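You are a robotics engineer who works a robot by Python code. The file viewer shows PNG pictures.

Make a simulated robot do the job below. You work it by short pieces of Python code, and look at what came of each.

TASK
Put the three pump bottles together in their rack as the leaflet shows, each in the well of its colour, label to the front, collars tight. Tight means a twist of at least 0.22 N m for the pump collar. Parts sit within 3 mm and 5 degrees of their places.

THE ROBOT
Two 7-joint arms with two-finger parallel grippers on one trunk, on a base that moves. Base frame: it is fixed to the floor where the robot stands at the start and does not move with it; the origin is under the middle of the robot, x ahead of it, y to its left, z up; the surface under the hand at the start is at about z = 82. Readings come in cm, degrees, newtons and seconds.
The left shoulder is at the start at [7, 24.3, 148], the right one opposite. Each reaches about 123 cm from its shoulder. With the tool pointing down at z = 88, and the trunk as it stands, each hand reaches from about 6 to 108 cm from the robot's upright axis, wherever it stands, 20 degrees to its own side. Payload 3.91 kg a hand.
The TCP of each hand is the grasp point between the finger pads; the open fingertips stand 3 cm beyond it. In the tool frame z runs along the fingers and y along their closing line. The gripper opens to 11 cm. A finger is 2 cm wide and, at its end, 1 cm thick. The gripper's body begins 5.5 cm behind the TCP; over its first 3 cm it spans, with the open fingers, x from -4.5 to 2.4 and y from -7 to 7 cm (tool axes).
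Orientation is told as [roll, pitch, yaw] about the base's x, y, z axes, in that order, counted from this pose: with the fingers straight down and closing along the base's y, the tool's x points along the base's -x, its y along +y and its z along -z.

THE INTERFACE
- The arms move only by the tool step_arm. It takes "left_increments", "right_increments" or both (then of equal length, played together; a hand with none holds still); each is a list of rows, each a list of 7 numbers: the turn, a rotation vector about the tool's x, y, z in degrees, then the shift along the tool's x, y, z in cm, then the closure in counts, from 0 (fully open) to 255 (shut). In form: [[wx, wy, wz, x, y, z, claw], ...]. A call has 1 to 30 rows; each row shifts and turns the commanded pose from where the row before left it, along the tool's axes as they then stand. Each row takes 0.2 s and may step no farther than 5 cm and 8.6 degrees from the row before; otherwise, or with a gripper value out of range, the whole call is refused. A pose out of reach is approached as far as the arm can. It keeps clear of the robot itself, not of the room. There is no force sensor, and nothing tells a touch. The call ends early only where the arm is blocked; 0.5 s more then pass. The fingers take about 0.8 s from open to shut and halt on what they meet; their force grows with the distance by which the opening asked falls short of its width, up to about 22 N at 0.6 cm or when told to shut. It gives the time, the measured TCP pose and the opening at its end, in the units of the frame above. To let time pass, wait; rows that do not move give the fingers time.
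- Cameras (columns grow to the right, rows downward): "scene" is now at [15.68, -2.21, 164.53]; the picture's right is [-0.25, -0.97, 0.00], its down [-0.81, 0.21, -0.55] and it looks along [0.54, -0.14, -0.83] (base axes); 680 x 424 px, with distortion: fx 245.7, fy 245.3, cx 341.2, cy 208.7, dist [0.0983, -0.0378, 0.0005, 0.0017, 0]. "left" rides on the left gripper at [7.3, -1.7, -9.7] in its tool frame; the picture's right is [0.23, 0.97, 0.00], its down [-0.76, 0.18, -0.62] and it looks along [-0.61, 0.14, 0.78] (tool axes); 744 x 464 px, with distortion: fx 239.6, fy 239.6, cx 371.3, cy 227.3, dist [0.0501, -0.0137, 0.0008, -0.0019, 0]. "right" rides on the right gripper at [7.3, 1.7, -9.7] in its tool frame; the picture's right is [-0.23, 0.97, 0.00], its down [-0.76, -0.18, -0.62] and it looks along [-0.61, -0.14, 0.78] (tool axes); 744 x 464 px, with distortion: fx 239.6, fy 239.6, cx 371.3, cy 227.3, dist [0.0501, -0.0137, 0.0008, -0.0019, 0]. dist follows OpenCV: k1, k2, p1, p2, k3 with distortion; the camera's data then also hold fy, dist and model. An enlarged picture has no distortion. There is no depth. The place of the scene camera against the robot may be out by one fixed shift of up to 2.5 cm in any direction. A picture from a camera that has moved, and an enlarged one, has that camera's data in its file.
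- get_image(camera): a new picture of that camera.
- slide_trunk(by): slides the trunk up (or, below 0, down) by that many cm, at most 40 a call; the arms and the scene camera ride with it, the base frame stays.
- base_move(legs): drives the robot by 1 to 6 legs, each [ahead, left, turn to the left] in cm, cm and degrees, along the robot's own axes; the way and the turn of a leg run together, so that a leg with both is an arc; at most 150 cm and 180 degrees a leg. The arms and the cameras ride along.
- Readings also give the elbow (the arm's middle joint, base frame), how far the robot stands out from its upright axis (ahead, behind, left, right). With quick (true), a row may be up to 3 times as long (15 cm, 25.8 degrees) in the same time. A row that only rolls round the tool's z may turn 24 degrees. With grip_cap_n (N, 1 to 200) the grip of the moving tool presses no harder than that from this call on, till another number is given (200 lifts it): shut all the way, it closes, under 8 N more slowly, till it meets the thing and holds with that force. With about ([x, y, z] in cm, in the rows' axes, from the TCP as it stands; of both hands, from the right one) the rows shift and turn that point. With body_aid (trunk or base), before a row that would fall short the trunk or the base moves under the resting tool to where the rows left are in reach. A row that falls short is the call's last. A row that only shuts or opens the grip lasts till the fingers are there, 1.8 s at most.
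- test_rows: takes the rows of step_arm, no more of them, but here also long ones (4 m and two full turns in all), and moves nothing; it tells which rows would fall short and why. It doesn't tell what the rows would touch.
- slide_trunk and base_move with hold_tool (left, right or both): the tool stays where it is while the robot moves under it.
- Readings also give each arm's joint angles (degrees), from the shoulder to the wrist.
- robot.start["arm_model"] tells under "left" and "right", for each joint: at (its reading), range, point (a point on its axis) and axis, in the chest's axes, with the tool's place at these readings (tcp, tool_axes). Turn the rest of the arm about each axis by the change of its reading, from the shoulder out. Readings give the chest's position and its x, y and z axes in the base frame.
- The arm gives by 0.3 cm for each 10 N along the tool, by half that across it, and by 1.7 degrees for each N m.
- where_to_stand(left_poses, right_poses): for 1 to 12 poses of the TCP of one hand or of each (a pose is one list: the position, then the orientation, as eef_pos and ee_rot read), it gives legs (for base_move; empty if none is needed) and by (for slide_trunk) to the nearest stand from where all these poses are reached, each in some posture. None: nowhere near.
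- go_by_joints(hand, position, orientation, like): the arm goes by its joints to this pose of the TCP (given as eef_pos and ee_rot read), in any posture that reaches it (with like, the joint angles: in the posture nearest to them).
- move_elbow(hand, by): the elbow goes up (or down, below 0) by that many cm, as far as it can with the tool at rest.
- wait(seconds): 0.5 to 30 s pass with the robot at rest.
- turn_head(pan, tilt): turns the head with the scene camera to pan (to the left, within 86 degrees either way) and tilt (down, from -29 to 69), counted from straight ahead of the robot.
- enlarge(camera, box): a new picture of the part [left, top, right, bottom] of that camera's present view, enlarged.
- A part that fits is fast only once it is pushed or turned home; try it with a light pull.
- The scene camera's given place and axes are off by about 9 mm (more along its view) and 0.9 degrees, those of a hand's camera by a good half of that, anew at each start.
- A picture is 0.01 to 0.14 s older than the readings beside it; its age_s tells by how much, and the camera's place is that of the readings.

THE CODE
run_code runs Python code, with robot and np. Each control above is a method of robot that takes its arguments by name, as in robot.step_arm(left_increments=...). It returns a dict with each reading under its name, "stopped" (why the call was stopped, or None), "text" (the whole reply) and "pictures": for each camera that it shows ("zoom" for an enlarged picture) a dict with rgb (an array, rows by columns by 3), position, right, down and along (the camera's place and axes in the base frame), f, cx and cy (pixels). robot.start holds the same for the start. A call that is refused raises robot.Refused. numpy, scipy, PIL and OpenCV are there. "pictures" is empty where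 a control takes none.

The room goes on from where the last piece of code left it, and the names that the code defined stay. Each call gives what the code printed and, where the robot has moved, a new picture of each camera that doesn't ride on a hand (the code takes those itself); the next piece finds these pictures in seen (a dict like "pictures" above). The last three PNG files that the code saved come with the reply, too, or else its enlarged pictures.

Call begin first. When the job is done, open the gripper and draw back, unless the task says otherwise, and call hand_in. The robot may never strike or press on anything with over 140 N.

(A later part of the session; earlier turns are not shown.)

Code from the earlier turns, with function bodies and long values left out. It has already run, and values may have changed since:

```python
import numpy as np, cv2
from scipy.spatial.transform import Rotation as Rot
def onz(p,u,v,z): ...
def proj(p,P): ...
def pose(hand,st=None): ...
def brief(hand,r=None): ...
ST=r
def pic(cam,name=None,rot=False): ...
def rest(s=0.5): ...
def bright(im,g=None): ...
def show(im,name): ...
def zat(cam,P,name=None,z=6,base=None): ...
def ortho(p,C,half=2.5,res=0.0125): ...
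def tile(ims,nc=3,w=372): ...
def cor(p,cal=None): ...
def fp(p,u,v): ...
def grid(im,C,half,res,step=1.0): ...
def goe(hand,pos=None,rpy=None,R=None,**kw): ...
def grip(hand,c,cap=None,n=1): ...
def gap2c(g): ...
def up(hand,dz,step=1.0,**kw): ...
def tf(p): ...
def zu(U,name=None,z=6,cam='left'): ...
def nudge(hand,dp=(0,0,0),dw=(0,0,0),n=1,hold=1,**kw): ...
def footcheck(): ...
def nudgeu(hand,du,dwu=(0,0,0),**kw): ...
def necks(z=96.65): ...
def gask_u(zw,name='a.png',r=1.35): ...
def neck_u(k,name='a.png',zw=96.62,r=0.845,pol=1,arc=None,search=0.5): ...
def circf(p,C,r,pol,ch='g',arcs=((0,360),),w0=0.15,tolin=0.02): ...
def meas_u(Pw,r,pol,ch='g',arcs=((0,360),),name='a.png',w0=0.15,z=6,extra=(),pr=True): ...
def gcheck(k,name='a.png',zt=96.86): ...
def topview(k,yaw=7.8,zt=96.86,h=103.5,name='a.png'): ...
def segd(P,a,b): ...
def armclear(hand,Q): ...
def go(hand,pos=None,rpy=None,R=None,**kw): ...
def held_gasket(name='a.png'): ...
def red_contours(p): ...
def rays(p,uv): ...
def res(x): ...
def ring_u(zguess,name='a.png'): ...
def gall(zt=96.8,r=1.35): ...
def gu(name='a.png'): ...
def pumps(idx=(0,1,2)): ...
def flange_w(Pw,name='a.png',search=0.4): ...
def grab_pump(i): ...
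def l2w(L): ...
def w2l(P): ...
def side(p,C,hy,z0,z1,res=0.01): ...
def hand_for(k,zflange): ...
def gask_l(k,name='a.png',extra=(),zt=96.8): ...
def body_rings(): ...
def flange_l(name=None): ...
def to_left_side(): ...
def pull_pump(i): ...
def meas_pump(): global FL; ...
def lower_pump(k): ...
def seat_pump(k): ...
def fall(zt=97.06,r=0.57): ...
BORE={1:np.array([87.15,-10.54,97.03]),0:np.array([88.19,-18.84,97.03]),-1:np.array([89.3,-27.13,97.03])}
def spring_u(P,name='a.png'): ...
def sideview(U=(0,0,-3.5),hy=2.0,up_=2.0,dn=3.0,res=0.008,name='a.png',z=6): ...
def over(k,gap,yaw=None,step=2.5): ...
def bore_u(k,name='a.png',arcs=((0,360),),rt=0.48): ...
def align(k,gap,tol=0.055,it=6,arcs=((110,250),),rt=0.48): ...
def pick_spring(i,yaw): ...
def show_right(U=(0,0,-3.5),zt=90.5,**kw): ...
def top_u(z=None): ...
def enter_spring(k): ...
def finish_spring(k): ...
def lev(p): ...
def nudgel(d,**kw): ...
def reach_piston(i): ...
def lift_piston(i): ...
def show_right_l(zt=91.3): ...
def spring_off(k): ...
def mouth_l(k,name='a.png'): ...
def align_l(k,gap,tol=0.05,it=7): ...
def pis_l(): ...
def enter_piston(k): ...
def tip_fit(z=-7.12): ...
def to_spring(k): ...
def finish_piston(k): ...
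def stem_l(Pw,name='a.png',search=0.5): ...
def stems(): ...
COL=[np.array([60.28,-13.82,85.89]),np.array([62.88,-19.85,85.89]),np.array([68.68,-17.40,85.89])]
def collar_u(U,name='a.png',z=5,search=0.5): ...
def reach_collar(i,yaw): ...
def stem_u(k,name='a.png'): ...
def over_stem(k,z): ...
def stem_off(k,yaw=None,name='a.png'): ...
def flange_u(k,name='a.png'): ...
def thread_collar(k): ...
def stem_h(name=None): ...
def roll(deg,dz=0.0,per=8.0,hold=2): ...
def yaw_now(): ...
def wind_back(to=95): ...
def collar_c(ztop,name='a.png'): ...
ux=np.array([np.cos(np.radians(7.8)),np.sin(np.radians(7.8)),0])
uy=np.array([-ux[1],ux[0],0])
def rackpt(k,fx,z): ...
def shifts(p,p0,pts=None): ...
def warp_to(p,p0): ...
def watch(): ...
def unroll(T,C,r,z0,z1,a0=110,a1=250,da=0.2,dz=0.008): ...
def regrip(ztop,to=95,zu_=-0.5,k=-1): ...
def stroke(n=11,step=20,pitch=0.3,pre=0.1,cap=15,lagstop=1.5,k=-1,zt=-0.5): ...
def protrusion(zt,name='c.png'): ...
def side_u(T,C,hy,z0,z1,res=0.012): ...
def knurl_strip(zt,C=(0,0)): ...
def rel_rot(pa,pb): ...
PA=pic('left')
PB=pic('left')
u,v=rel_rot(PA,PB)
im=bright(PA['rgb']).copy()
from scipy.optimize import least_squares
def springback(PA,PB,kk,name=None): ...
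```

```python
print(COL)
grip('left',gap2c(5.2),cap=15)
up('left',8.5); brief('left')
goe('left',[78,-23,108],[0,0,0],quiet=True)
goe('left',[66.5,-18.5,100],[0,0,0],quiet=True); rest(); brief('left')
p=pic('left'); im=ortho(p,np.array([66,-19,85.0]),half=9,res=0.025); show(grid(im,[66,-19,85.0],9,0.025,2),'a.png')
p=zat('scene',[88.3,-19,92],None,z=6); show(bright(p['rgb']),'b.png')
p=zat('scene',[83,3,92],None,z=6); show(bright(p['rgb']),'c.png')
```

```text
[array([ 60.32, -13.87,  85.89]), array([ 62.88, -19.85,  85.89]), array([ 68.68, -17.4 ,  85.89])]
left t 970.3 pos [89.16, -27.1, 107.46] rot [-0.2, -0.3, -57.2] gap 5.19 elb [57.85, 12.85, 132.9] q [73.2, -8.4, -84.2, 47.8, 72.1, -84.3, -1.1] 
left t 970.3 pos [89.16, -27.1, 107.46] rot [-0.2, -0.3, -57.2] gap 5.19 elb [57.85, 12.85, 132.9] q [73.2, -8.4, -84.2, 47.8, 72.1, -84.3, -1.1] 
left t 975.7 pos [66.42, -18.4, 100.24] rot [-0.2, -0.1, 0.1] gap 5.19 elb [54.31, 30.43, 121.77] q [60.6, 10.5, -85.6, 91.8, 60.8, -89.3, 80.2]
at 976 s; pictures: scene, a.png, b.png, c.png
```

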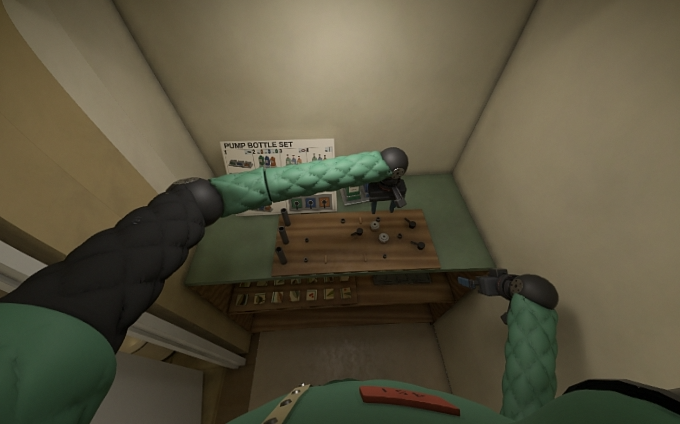

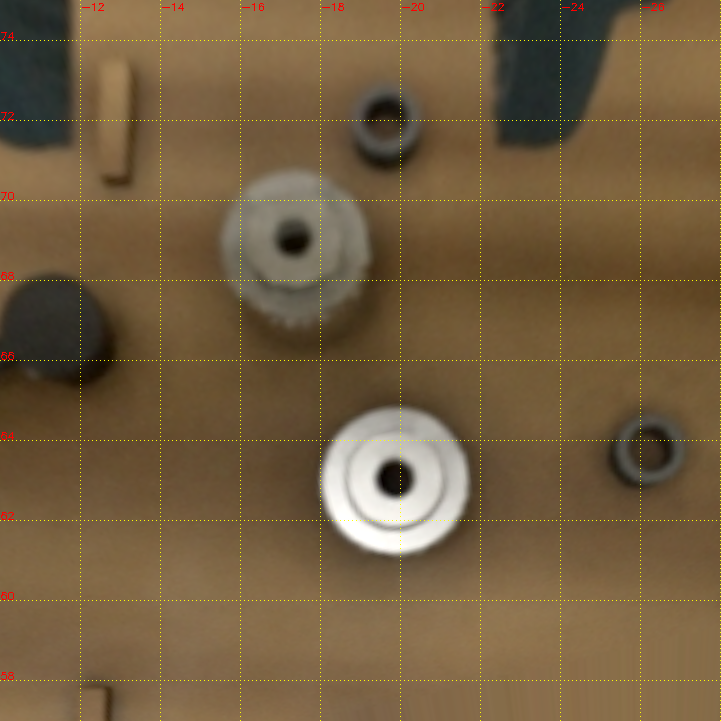

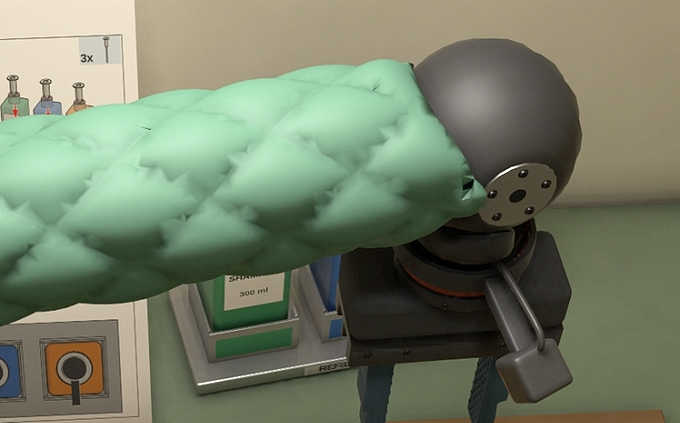

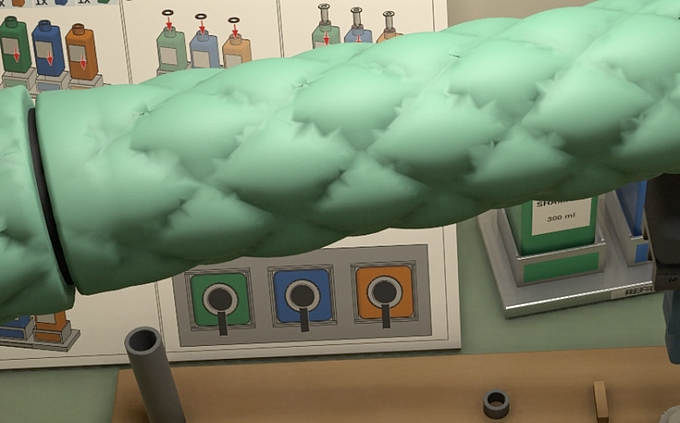

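```python
C=COL[1]
goe('left',[C[0],C[1],92],[0,0,0],quiet=True); rest()
reach_collar(1,0)
```

```text
collar boss [-0.18  0.08 -6.02] r 1.193 1.00 hole [-0.17  0.08 -6.02] 0.98 pred [-0.22  0.21 -6.02]
left t 979.1 pos [62.9, -19.98, 86.49] rot [0.2, 0.3, 0.1] gap 5.19 elb [50.37, 28.15, 115.89] q [53.6, 7.7, -91.0, 84.1, 54.3, -81.2, 79.4] 
(array([ 0.02, -0.03, -0.02]), array([-0.1,  0.1, -0. ]))
collar boss [ 0.01  0.11 -0.68] r 1.181 0.77 hole [-0.01  0.12 -0.68] 0.72 pred [ 0.02 -0.03 -0.68]
collar boss [ 0.01  0.11 -0.68] r 1.181 0.79 hole [-0.01  0.12 -0.68] 0.76 pred [ 0.02 -0.03 -0.68]
collar boss [-0.03 -0.04 -0.61] r 1.176 0.76 hole [-0.05 -0.03 -0.61] 0.81 pred [ 0.09 -0.24 -0.61]
left t 983.9 pos [62.83, -19.74, 86.5] rot [0.1, -0.1, 0.0] gap 5.19 elb [50.64, 27.99, 115.51] q [53.6, 7.8, -91.1, 84.3, 53.8, -81.1, 79.7]
at 984 s; pictures: scene, a.png, b.png
```

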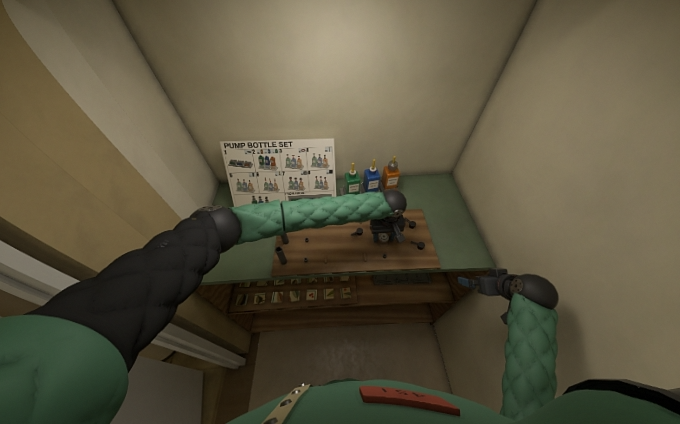

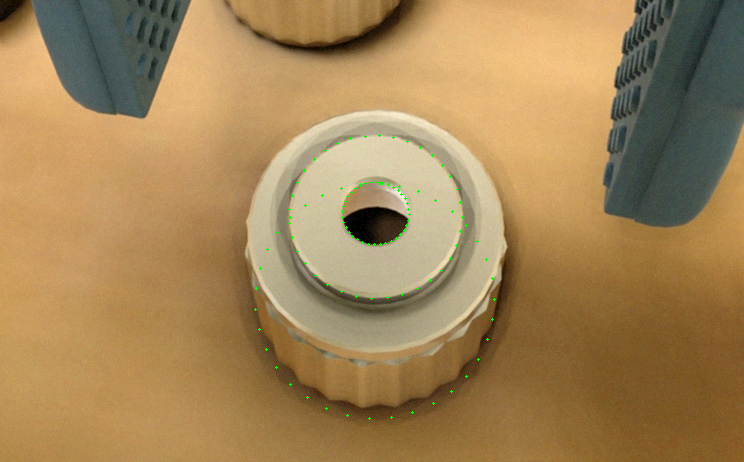

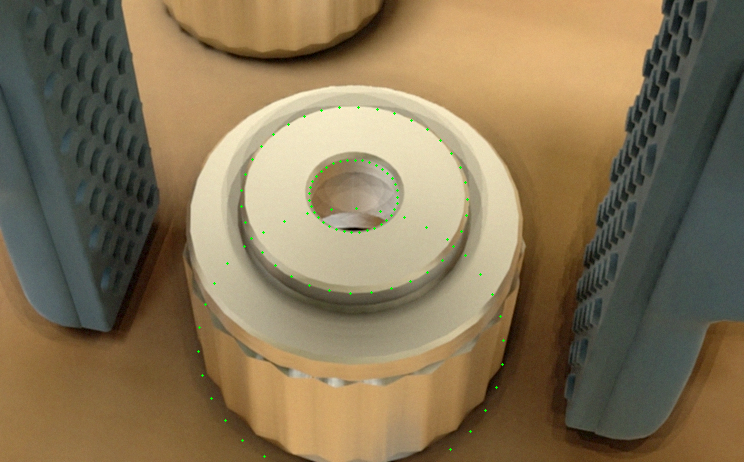

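```python
grip('left',255,cap=15); rest(); brief('left')
zt=85.89-pose('left')[0][2]
up('left',5); rest()
f=collar_u(np.array([0,0,zt]),'a.png',search=0.3); CU=np.r_[f['c'][:2],zt]; print(CU)
p=zat('scene',[88.3,-21,96],None,z=10); show(bright(p['rgb']),'b.png')
p=zat('scene',[87,4,98],None,z=8); show(bright(p['rgb']),'c.png')
```

```text
left t 986.0 pos [62.86, -19.7, 86.48] rot [-0.1, 0.0, 0.0] gap 3.54 elb [50.47, 28.16, 115.65] q [53.5, 8.0, -90.9, 84.3, 54.0, -80.9, 79.5] 
left t 987.5 pos [62.83, -19.97, 91.4] rot [-0.1, 0.0, 0.0] gap 3.54 elb [51.41, 28.83, 117.7] q [55.8, 8.8, -89.5, 88.6, 56.0, -84.5, 81.2] 
collar boss [-0.03 -0.01 -0.59] r 1.180 0.67 hole [-0.05 -0.01 -0.59] 0.70 pred [ 0.    0.   -0.59]
[-0.03 -0.01 -0.59]
at 988 s; pictures: scene, a.png, b.png, c.png
```

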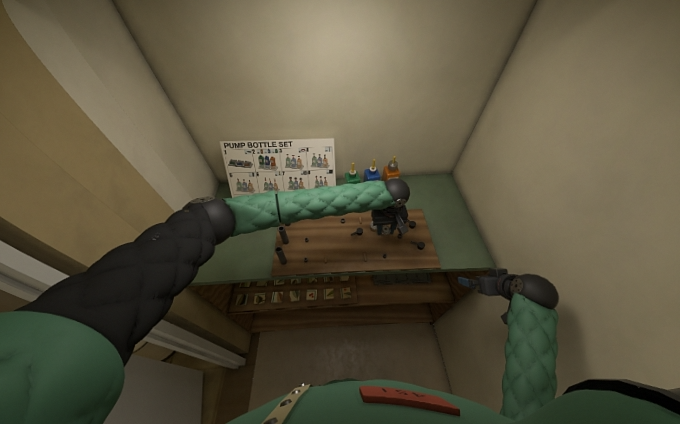

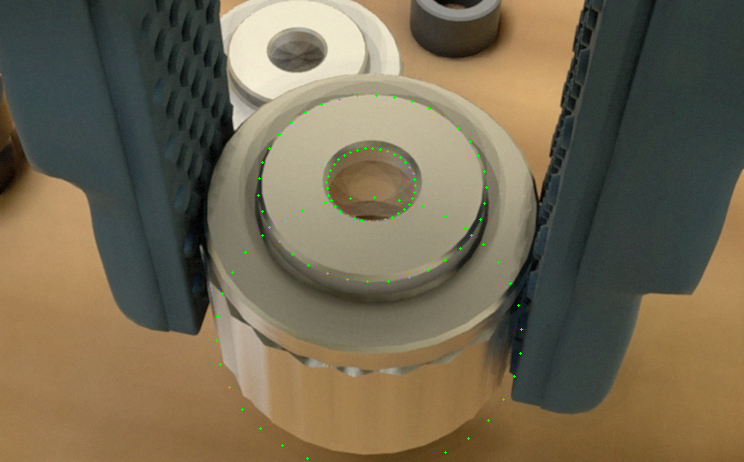

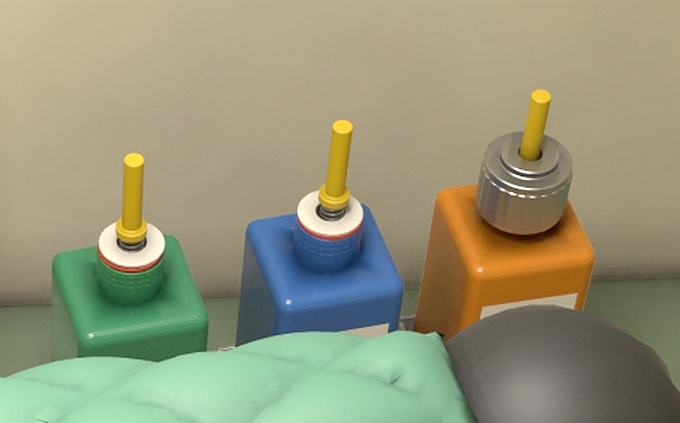

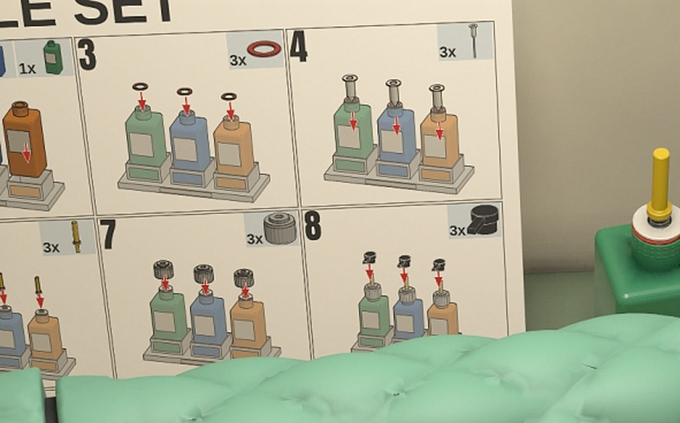

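```python
goe('left',[72,-20,104],[0,0,40],quiet=True)
goe('left',[80,-19,109],[0,0,95],quiet=True)
over_stem(0,108.3); stem_off(0)
```

```text
left t 993.5 pos [88.09, -18.8, 108.16] rot [0.2, 0.0, 94.7] gap 3.54 elb [55.74, 20.26, 124.65] q [63.0, -0.5, -66.2, 61.6, 54.8, -95.7, 149.2] 
0 rim [ 88.15 -18.86  96.98] 1.00 stem [ 88.18 -18.94 101.53] 0.98 off [ 0.03 -0.08] cam [ 1.61 -1.1  16.39]
at 995 s; pictures: scene, a.png
```

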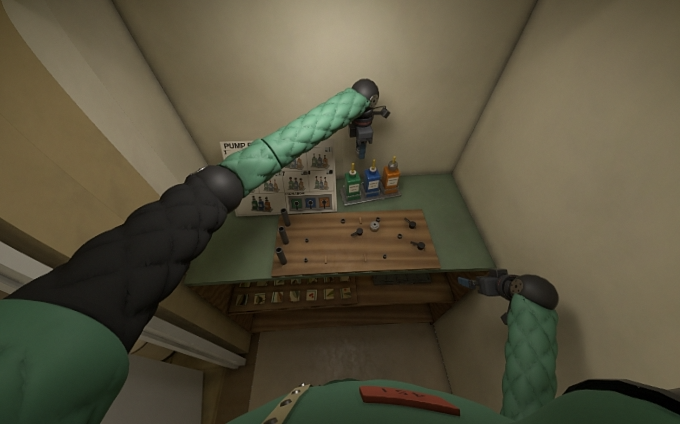

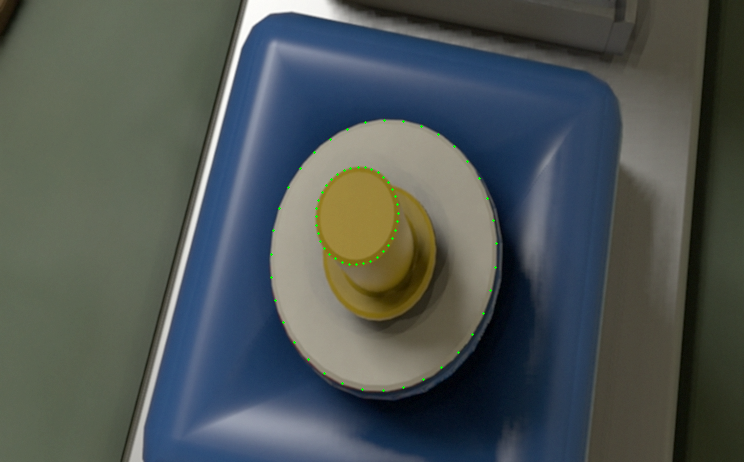

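```python
over_stem(0,108.3); over_stem(0,106.3); thread_collar(0)
```

```text
left t 996.5 pos [88.16, -18.87, 108.33] rot [0.4, -0.2, 94.8] gap 3.54 elb [55.75, 19.84, 125.19] q [62.9, -1.0, -65.7, 61.0, 54.3, -96.0, 148.9] 
left t 997.6 pos [88.35, -19.04, 106.34] rot [-0.1, -0.1, 94.8] gap 3.54 elb [55.66, 19.7, 124.52] q [62.6, -1.1, -67.0, 60.0, 54.3, -94.1, 148.8] 
flange [ 0.18  0.13 -9.38] 1.00 pred [0.23 0.16] ERR [0.14 0.11] [-0.1, -0.1, 94.8]
flange [ 0.05 -0.   -6.4 ] 1.00 pred [ 0.14 -0.03] ERR [ 0.01 -0.02] [-0.1, -0.1, 94.8]
  cmd z 102.93 [ 88.2  -18.94 102.92] [-0.1, -0.1, 94.8] lag -0.01 3.54
  cmd z 102.57 [ 88.13 -19.03 102.59] [-0.1, -0.1, 94.8] lag 0.02 3.54
  cmd z 102.24 [ 88.23 -18.91 102.27] [-0.1, -0.1, 94.8] lag 0.03 3.54
  cmd z 101.92 [ 88.23 -18.88 101.91] [-0.2, -0.1, 94.8] lag -0.01 3.54
at 1003 s; pictures: scene, a.png, b.png
```

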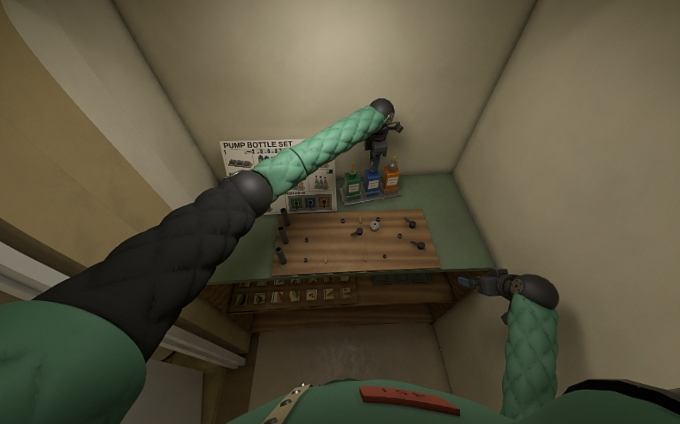

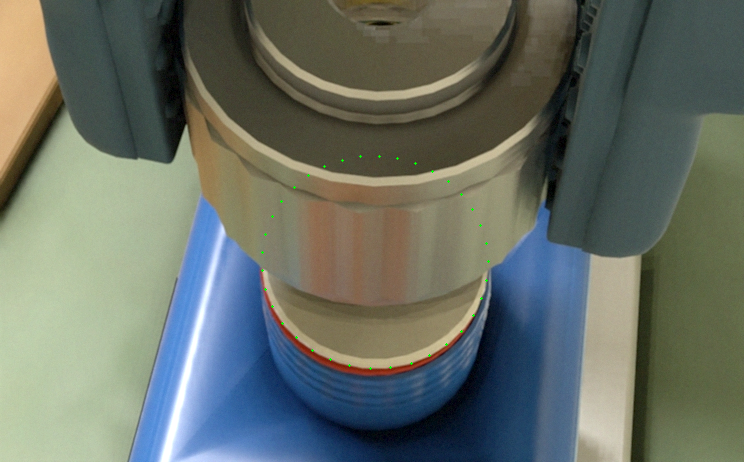

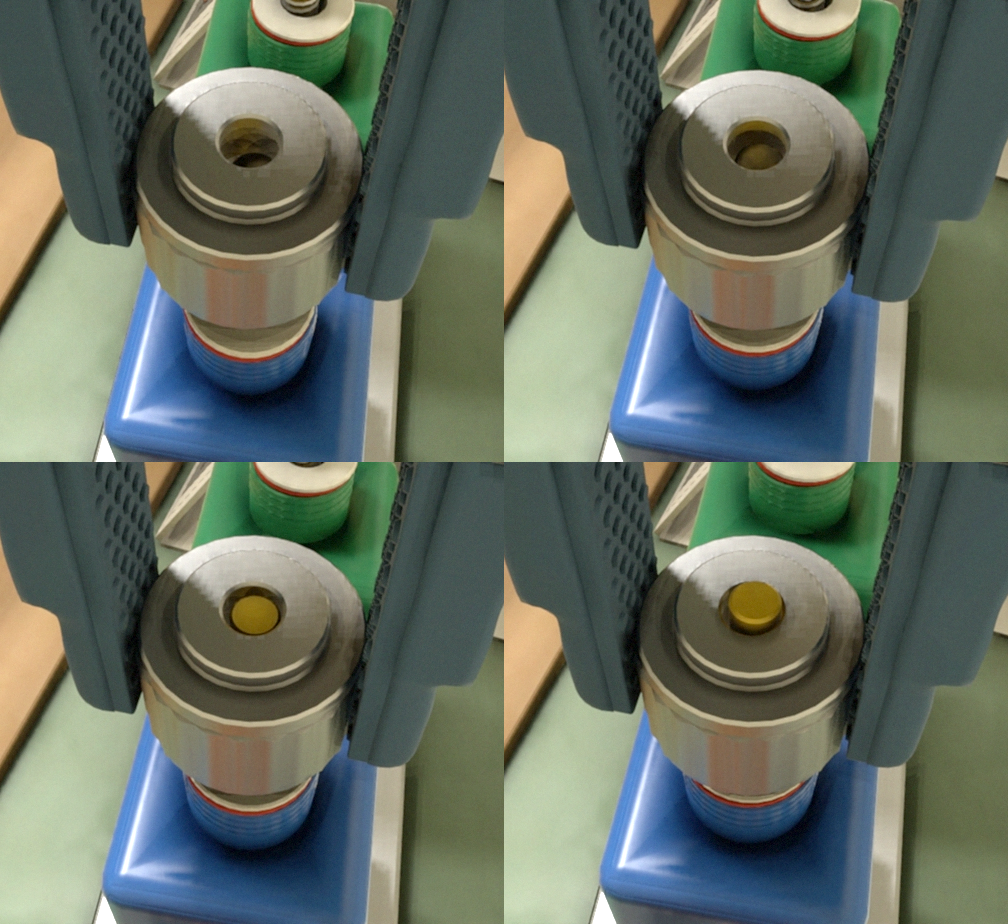

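```python
def seat_collar(k):
    e,f=flange_u(k,'a.png'); d=f['c'][:2]-CU[:2]; print('to flange',d)
    if np.abs(d).max()>0.07: nudgeu('left',[0.6*d[0],0.6*d[1],0]); rest()
    zs=[];ims=[]; z0=pose('left')[0][2]
    for i in range(3):
        nudge('left',[0,0,-0.5],n=2,hold=2); zs.append(pose('left')[0][2]); print(pose('left')[0],ST['left_ee_rot'])
    zc=np.mean([z0-1.5,zs[0]-1.0,zs[1]-0.5,zs[2]]); print('cmd z now',zc)
    p=zu([0,0,-3.2],None,z=3.4); ims.append(bright(p['rgb'][::-1,::-1])[:,120:624])
    nudge('left',[0,0,99.72-zc],n=3,hold=3); rest(); brief('left')
    p=zu([0,0,-3.2],None,z=3.4); ims.append(bright(p['rgb'][::-1,::-1])[:,120:624])
    show(tile(ims,2,504),'b.png')
seat_collar(0)
```

```text
flange [ 0.08 -0.02 -5.03] 0.68 pred [0.02 0.08] ERR [ 0.04 -0.04] [-0.2, -0.1, 94.8]
to flange [ 0.11 -0.  ]
[ 88.17 -18.68 101.34] [-0.2, -0.1, 94.8]
[ 88.24 -18.9  100.97] [-0.1, -0.1, 94.8]
[ 88.3  -18.78 100.39] [-0.1, -0.1, 94.8]
cmd z now 100.405
left t 1008.3 pos [88.18, -18.86, 99.97] rot [-0.1, -0.1, 94.8] gap 3.54 elb [54.2, 18.78, 122.15] q [59.9, -2.2, -68.2, 55.3, 52.5, -89.4, 146.6]
at 1008 s; pictures: scene, a.png, b.png
```

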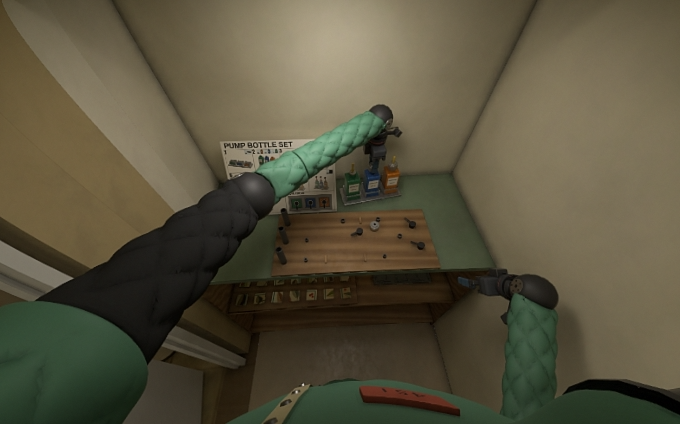

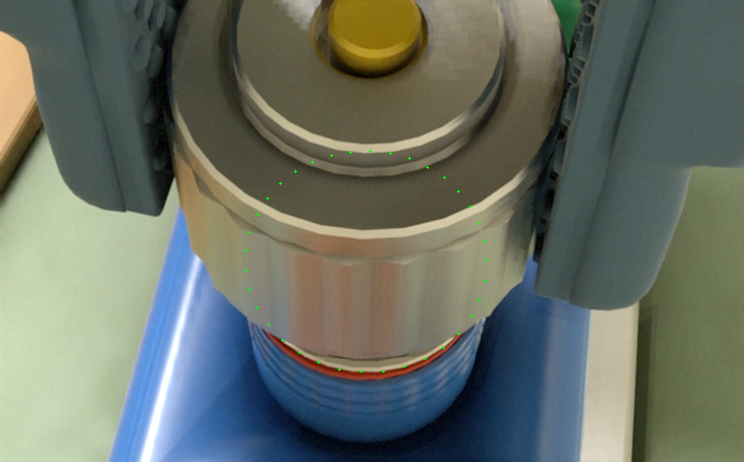

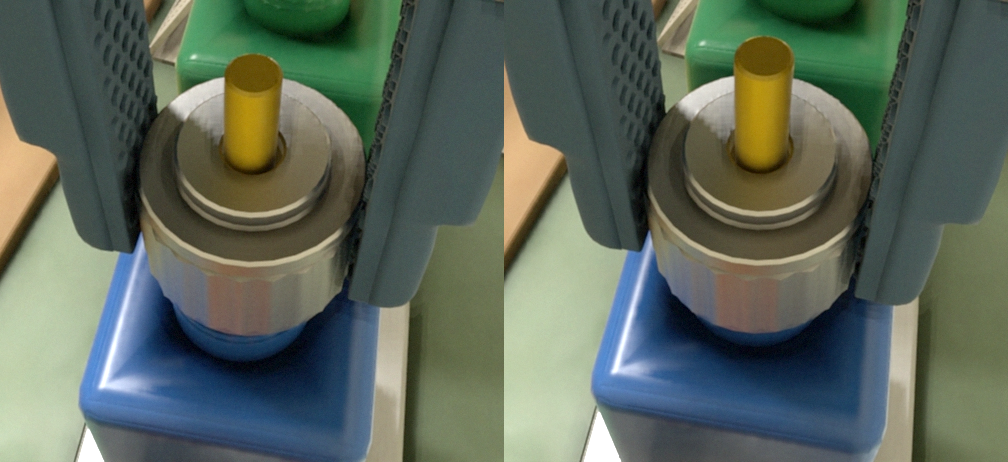

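```python
stroke(n=11,step=20,pitch=0.15,pre=0.0,k=0,zt=-0.6)
f=regrip(99.22); protrusion(f['c'][2])
```

```text
left t 1009.1 pos [88.18, -18.86, 99.97] rot [-0.1, -0.1, 94.8] gap 3.54 elb [54.2, 18.78, 122.15] q [59.9, -2.2, -68.2, 55.3, 52.5, -89.4, 146.6] 
  yaw 75.2 lag 0.4 [ 88.16 -18.87  99.96] [-0.2, -0.1] gap 3.54 label [-0.1 -0.5] rack [ 2.3 -0.4] [-0.9  0.4]
  yaw 55.4 lag 0.6 [ 88.14 -18.93  99.87] [-0.2, -0.2] gap 3.54 label [0.1 0. ] rack [0.  0.1] [0.8 0.2]
  yaw 35.3 lag 0.5 [ 88.13 -18.91  99.85] [-0.2, -0.2] gap 3.54 label [ 0.1 -0.1] rack [-0.2  0. ] [0.5 0.2]
  yaw 15.1 lag 0.3 [ 88.13 -18.9   99.83] [-0.1, -0.1] gap 3.54 label [ 0.1 -0.2] rack [-0.3  0.1] [0.2 0.1]
  yaw -5.0 lag 0.2 [ 88.15 -18.77  99.89] [-0.3, -0.5] gap 3.54 label [-1.4  0.5] rack [-1.2  0.1] [-0.9  0.2]
  yaw -24.6 lag 0.6 [ 88.2  -18.79  99.88] [-0.2, -0.1] gap 3.54 label [-0.5 -0.1] rack [ 1.7 -0.2] [-1.1  0.6]
  yaw -44.9 lag 0.3 [ 88.15 -18.76  99.85] [-0.1, -0.5] gap 3.54 label [-0.7  0.5] rack [ 1.8 -0.2] [-1.   0.5]
  yaw -64.9 lag 0.3 [ 88.17 -18.8   99.84] [-0.1, -0.3] gap 3.54 label [-1.   0.4] rack [-0.3  0. ] [-0.2  0.1]
  yaw -85.0 lag 0.2 [ 88.2  -18.84  99.89] [0.1, -0.1] gap 3.53 label [-1.1  0.7] rack [-0.4  0. ] [-0.2  0.1]
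  yaw -105.1 lag 0.1 [ 88.22 -18.85  99.87] [0.1, -0.1] gap 3.53 label [-1.   0.4] rack [-0.7  0.1] [-0.1  0.2]
  yaw -125.1 lag 0.1 [ 88.22 -18.85  99.86] [0.1, -0.1] gap 3.53 label [-0.9  0.4] rack [-0.6  0.1] [-0.1  0.2]
collar [-0.05  0.04 -0.5 ] 0.66 free r 1.168 [-0.07  0.02 -0.5 ] 0.58 world [ 88.21 -18.93  99.22]
collar [-0.05  0.04 -0.5 ] 0.65 free r 1.167 [-0.08  0.02 -0.5 ] 0.57 world [ 88.21 -18.92  99.22]
at 1027 s; pictures: scene, b.png, a.png, c.png
```

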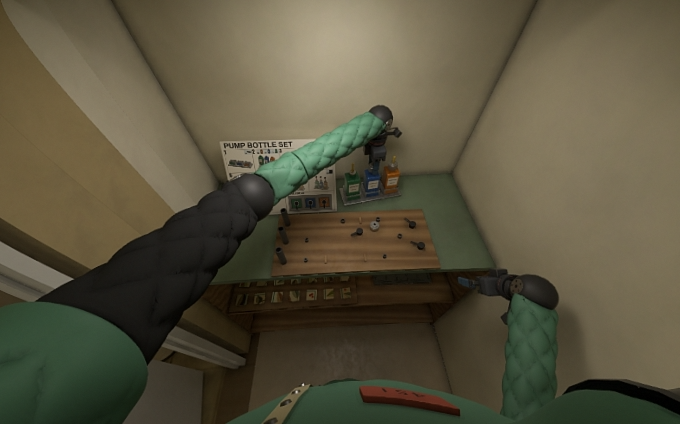

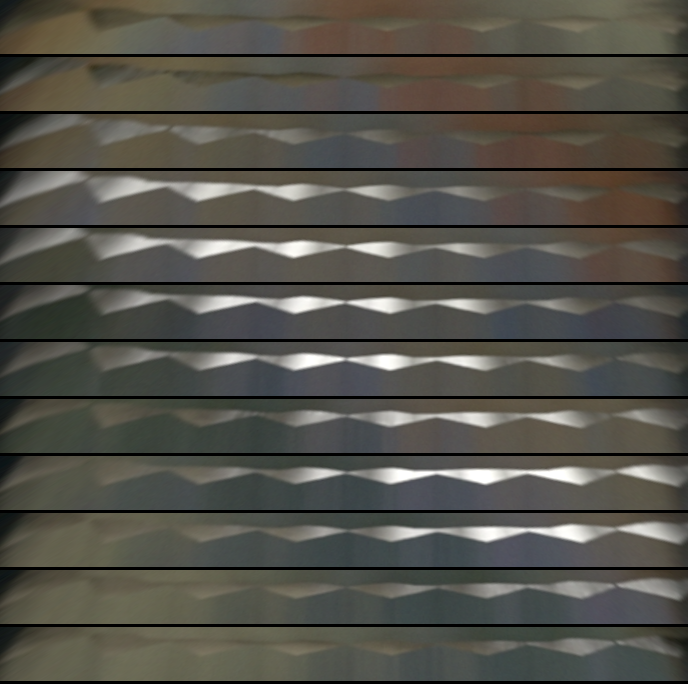

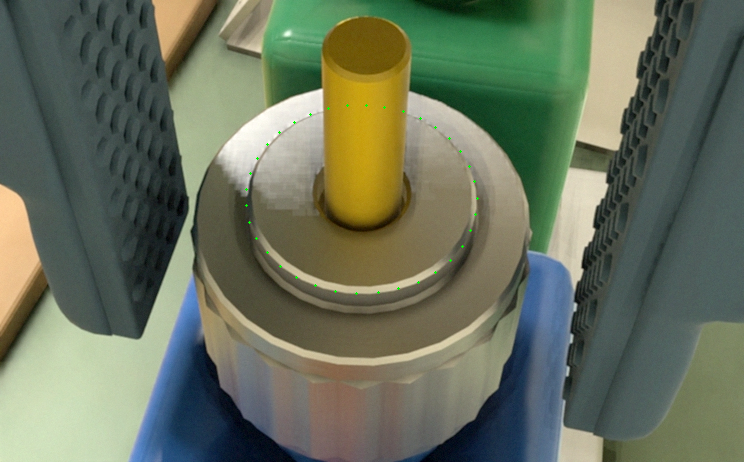

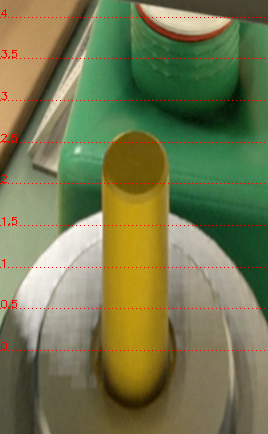

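```python
stroke(k=0)
f=regrip(99.05)
stroke(k=0)
f=regrip(98.87); protrusion(f['c'][2])
```

```text
left t 1029.4 pos [88.24, -18.83, 99.68] rot [-0.2, 0.1, 95.1] gap 3.56 elb [54.28, 18.94, 121.86] q [59.6, -2.1, -68.0, 55.8, 52.2, -89.3, 147.0] 
  yaw 75.1 lag 0.0 [ 88.15 -18.91  99.77] [0.0, -0.1] gap 3.56 label [-0.8 -0.1] rack [0.7 0. ] [1.7 0. ]
  yaw 55.0 lag -0.1 [ 88.15 -18.94  99.75] [0.0, -0.2] gap 3.56 label [-1.1  0. ] rack [-1.3  0.2] [-0.7  0.4]
  yaw 34.9 lag -0.2 [ 88.13 -18.92  99.73] [-0.2, -0.2] gap 3.56 label [-1.1  0.1] rack [ 2.6 -0.4] [-0.8  0.3]
  yaw 15.0 lag -0.1 [ 88.15 -18.87  99.77] [-0.2, -0.1] gap 3.56 label [-0.9  0.3] rack [-0.6  0.2] [0.  0.2]
  yaw -5.1 lag -0.2 [ 88.17 -18.87  99.75] [-0.2, -0.4] gap 3.56 label [-1.3  0.3] rack [-1.3  0.2] [-0.8  0.4]
  yaw -25.2 lag -0.3 [ 88.17 -18.86  99.73] [-0.3, -0.2] gap 3.56 label [-1.1  0.3] rack [ 1.8 -0.4] [-1.3  0.4]
  yaw -45.2 lag -0.3 [ 88.06 -18.85  99.66] [0.0, -0.2] gap 3.56 label [-1.   0.3] rack [0.3 0. ] [0.6 0. ]
  yaw -65.1 lag -0.2 [ 88.02 -18.83  99.63] [0.0, -0.1] gap 3.56 label [-1.3  0.6] rack [ 0.2 -0. ] [0.6 0.1]
  yaw -85.0 lag -0.1 [ 88.04 -18.82  99.62] [0.1, -0.2] gap 3.56 label [-1.   0.4] rack [-0.9  0.2] [-0.4  0.2]
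  yaw -105.1 lag -0.2 [ 88.22 -18.79  99.6 ] [0.0, 0.0] gap 3.56 label [-1.   0.3] rack [-1.   0.2] [-0.5  0.3]
  yaw -125.1 lag -0.2 [ 88.22 -18.79  99.58] [0.0, 0.0] gap 3.56 label [-1.2  0.5] rack [ 1.8 -0.3] [-1.3  0.4]
collar [-0.08 -0.   -0.24] 0.65 free r 1.171 [-0.1  -0.02 -0.24] 0.50 world [ 88.14 -18.83  99.05]
collar [ 0.07  0.02 -0.57] 0.79 free r 1.186 [ 0.07  0.02 -0.57] 0.58 world [ 88.12 -18.84  99.05]
left t 1050.5 pos [88.17, -18.93, 99.66] rot [0.0, 0.1, 95.3] gap 3.44 elb [54.12, 18.86, 122.19] q [60.1, -2.1, -69.1, 55.4, 53.2, -88.8, 147.4] 
  yaw 74.9 lag -0.4 [ 88.11 -18.88  99.63] [-0.1, 0.0] gap 3.44 label [-1.5  0.5] rack [ 1.6 -0.3] [-1.7  0.5]
  yaw 55.0 lag -0.3 [ 88.13 -18.91  99.62] [0.0, 0.1] gap 3.44 label [-0.9  0. ] rack [0.3 0. ] [0.9 0. ]
  yaw 34.9 lag -0.4 [ 88.15 -18.9   99.61] [0.0, -0.1] gap 3.44 label [-1.  -0.2] rack [ 1.  -0.2] [ 1.2 -0.1]
  yaw 14.8 lag -0.5 [ 88.12 -18.9   99.59] [0.0, -0.2] gap 3.44 label [-1.   0.1] rack [ 0.9 -0.1] [-2.3  0.7]
  yaw -5.0 lag -0.3 [ 88.12 -18.9   99.58] [-0.1, -0.3] gap 3.45 label [-0.2 -0.4] rack [ 1.6 -0.2] [-0.7  0.5]
  yaw -25.1 lag -0.4 [ 88.08 -18.86  99.49] [-0.3, -0.4] gap 3.45 label [-0.1 -0.2] rack [0.8 0. ] [1.8 0. ]
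  yaw -45.2 lag -0.5 [ 88.24 -18.82  99.58] [-0.2, 0.0] gap 3.45 label [ 0.1 -0.6] rack [ 1.  -0.1] [-1.5  0.8]
  yaw -64.8 lag -0.1 [ 88.09 -18.8   99.38] [0.4, -0.1] gap 3.45 label [-0.2  0.1] rack [0.5 0. ] [1.2 0.1]
  yaw -85.0 lag -0.3 [ 88.12 -18.75  99.36] [0.1, -0.3] gap 3.45 label [-0.3  0.1] rack [ 0.7 -0.1] [1.4 0.1]
  yaw -105.2 lag -0.5 [ 88.11 -18.84  99.33] [0.2, -0.1] gap 3.45 label [-0.1  0.2] rack [ 0.6 -0.1] [-2.4  0.8]
  yaw -125.2 lag -0.5 [ 88.13 -18.82  99.31] [0.1, -0.2] gap 3.45 label [-0.6  0.4] rack [-0.4  0. ] [-0.3  0.1]
collar [ 0.05  0.07 -0.42] 0.78 free r 1.183 [ 0.04  0.07 -0.42] 0.59 world [ 88.21 -18.96  98.87]
collar [ 0.03  0.01 -0.42] 0.75 free r 1.184 [ 0.03  0.01 -0.42] 0.59 world [ 88.21 -18.96  98.87]
at 1069 s; pictures: scene, b.png, a.png, c.png
```

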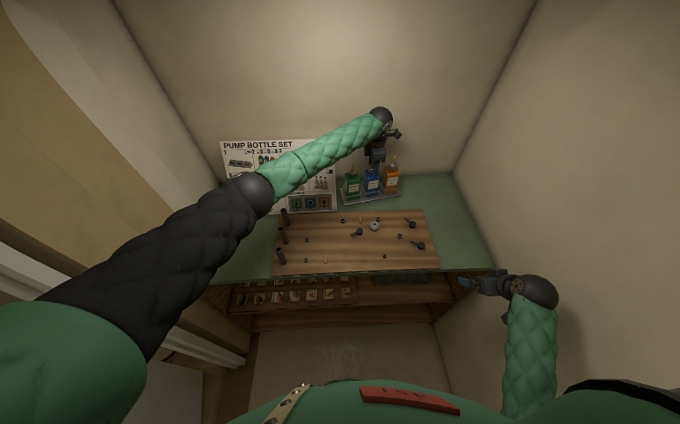

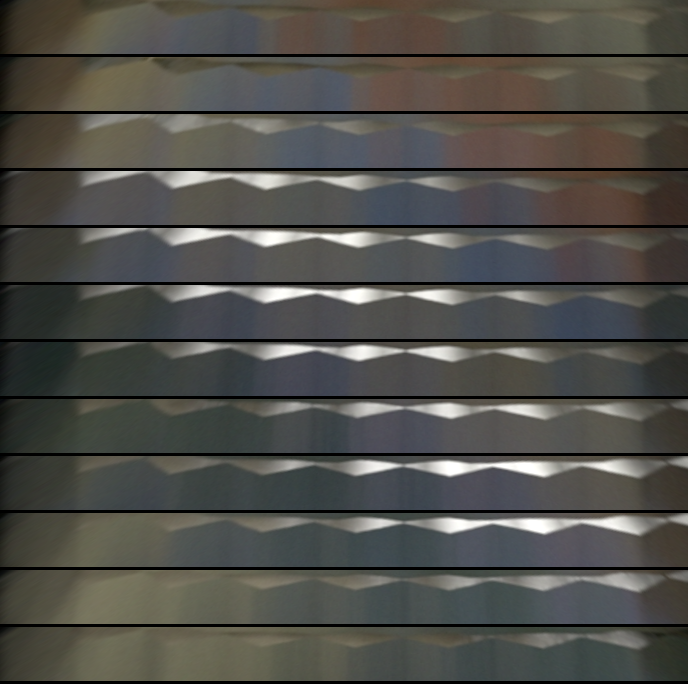

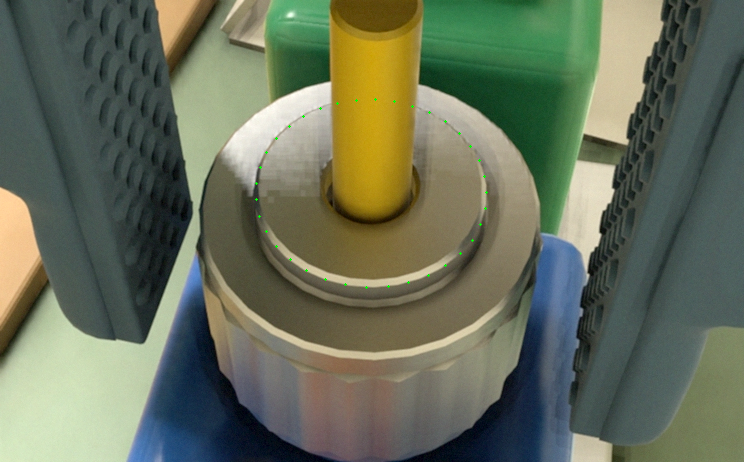

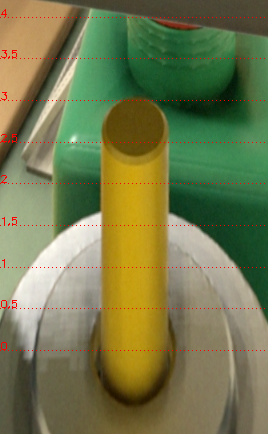

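```python
stroke(k=0,zt=-0.42)
f=regrip(98.70); protrusion(f['c'][2])
```

```text
left t 1070.8 pos [88.22, -18.94, 99.32] rot [-0.3, -0.1, 94.9] gap 3.54 elb [54.32, 18.86, 122.17] q [60.2, -2.0, -69.7, 55.3, 53.3, -88.3, 147.1] 
  yaw 75.2 lag 0.3 [ 88.19 -18.95  99.3 ] [-0.3, -0.2] gap 3.54 label [-0.3  0.1] rack [ 0.9 -0.2] [1.6 0. ]
  yaw 55.3 lag 0.4 [ 88.19 -18.95  99.28] [-0.2, -0.1] gap 3.54 label [-0.6  0.2] rack [0.3 0. ] [1. 0.]
  yaw 35.0 lag 0.1 [ 88.16 -18.94  99.29] [-0.3, -0.3] gap 3.54 label [0.1 0.2] rack [-0.3  0. ] [0.4 0.2]
  yaw 15.2 lag 0.3 [ 88.15 -18.92  99.26] [-0.2, -0.4] gap 3.54 label [0.  0.3] rack [-0.3  0. ] [0.5 0.2]
  yaw -5.0 lag 0.1 [ 88.2  -18.94  99.25] [0.1, -0.3] gap 3.54 label [-0.1  0. ] rack [0.3 0. ] [1.  0.1]
  yaw -24.9 lag 0.2 [ 88.21 -19.05  99.08] [0.2, -0.2] gap 3.54 label [ 0.  -0.4] rack [ 0.4 -0.1] [1.2 0.1]
  yaw -44.8 lag 0.3 [ 88.11 -18.9   99.1 ] [0.2, -0.3] gap 3.54 label [0.4 0.1] rack [-0.9  0.2] [-0.1  0.3]
  yaw -64.9 lag 0.2 [ 88.14 -18.96  99.06] [-0.1, -0.3] gap 3.54 label [0. 0.] rack [ 1.5 -0.1] [-1.5  0.5]
  yaw -84.9 lag 0.2 [ 88.17 -18.99  99.04] [0.0, -0.3] gap 3.53 label [ 0.5 -0.2] rack [ 1.7 -0.2] [-1.3  0.6]
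  yaw -104.9 lag 0.2 [ 88.08 -18.79  99.1 ] [0.3, 0.1] gap 3.53 label [0.2 0.2] rack [-0.4  0. ] [0.4 0.1]
  yaw -125.1 lag 0.0 [ 88.19 -19.    98.95] [0.1, 0.0] gap 3.53 label [-0.2  0.1] rack [-0.8  0.1] [-0.2  0.2]
collar [-0.04 -0.09 -0.03] 0.65 free r 1.181 [-0.05 -0.09 -0.03] 0.42 world [ 88.2  -18.99  98.7 ]
collar [ 0.04  0.06 -0.55] 0.74 free r 1.182 [ 0.03  0.06 -0.55] 0.57 world [ 88.25 -18.88  98.7 ]
at 1090 s; pictures: scene, b.png, a.png, c.png
```

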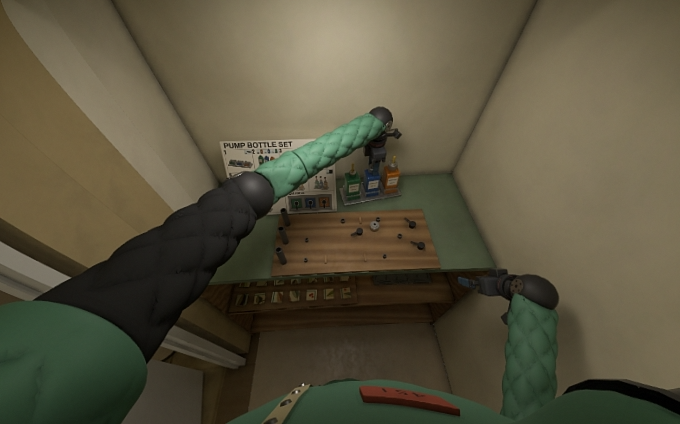

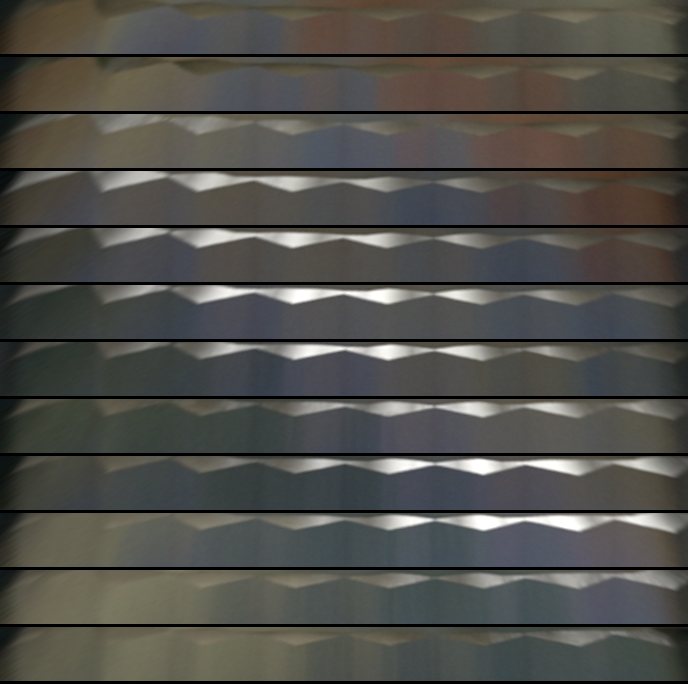

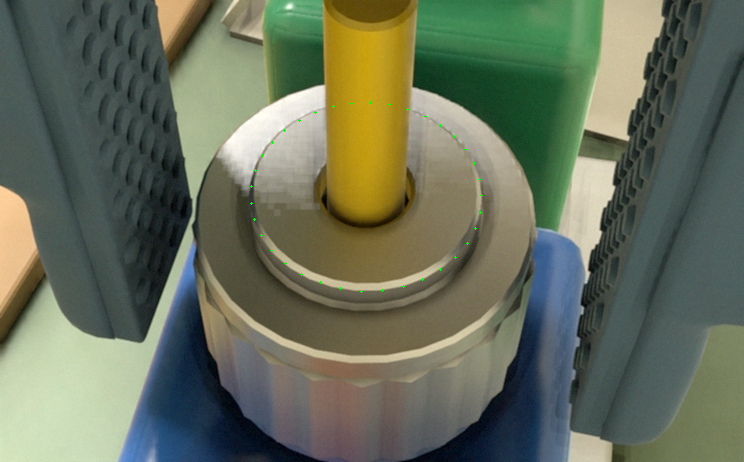

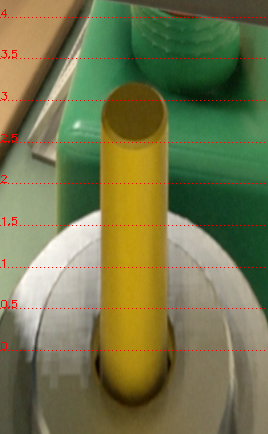

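```python
stroke(k=0,zt=-0.5,pre=0.0,pitch=0.25)
```

```text
left t 1091.4 pos [88.33, -18.94, 99.25] rot [-0.2, -0.1, 95.3] gap 3.58 elb [54.39, 18.9, 122.1] q [60.3, -2.1, -69.9, 55.0, 53.6, -88.2, 147.5] 
  yaw 75.4 lag 0.1 [ 88.27 -18.93  99.25] [-0.1, -0.2] gap 3.58 label [-0.6 -0.3] rack [ 1.2 -0.2] [ 1.7 -0.1]
  yaw 55.5 lag 0.2 [ 88.29 -18.94  99.24] [0.1, -0.1] gap 3.58 label [-0.1 -0.6] rack [0.1 0.1] [0.8 0.3]
  yaw 35.2 lag -0.1 [ 88.35 -18.95  99.24] [0.3, -0.1] gap 3.58 label [ 0.2 -1.5] rack [-0.4  0.1] [0.3 0.1]
  yaw 15.4 lag 0.1 [ 88.26 -18.92  99.21] [0.0, -0.3] gap 3.58 label [-0.2 -0.6] rack [-0.3  0.1] [0.3 0.1]
  yaw -4.7 lag 0.0 [ 88.07 -18.83  99.08] [-0.3, -0.1] gap 3.58 label [-0.3 -0.4] rack [ 1.1 -0.2] [1.9 0. ]
  yaw -24.8 lag -0.1 [ 88.06 -18.85  99.06] [-0.1, -0.2] gap 3.58 label [-0.2 -0.4] rack [-0.1  0.1] [0.5 0.1]
  yaw -44.8 lag -0.1 [ 88.04 -18.84  99.13] [0.0, -0.4] gap 3.58 label [ 0.2 -1.2] rack [-0.1  0. ] [0.5 0. ]
  yaw -64.8 lag -0.1 [ 88.16 -18.91  99.21] [0.0, -0.1] gap 3.58 label [ 0.7 -2.2] rack [ 2.2 -0.4] [-0.9  0.4]
  yaw -84.6 lag 0.1 [ 88.15 -18.91  99.19] [0.2, 0.1] gap 3.58 label [-0.1 -1.8] rack [ 2.  -0.5] [-1.2  0.2]
  yaw -104.5 lag 0.2 [ 88.12 -18.89  99.17] [0.3, 0.0] gap 3.58 label [-0.2 -1.3] rack [ 2.4 -0.5] [-1.   0.3]
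  yaw -124.6 lag 0.1 [ 88.18 -18.74  99.15] [0.0, 0.1] gap 3.44 label [-1.  -0.7] rack [-0.1  0. ] [0.  0.1]
at 1104 s; pictures: scene, b.png
```

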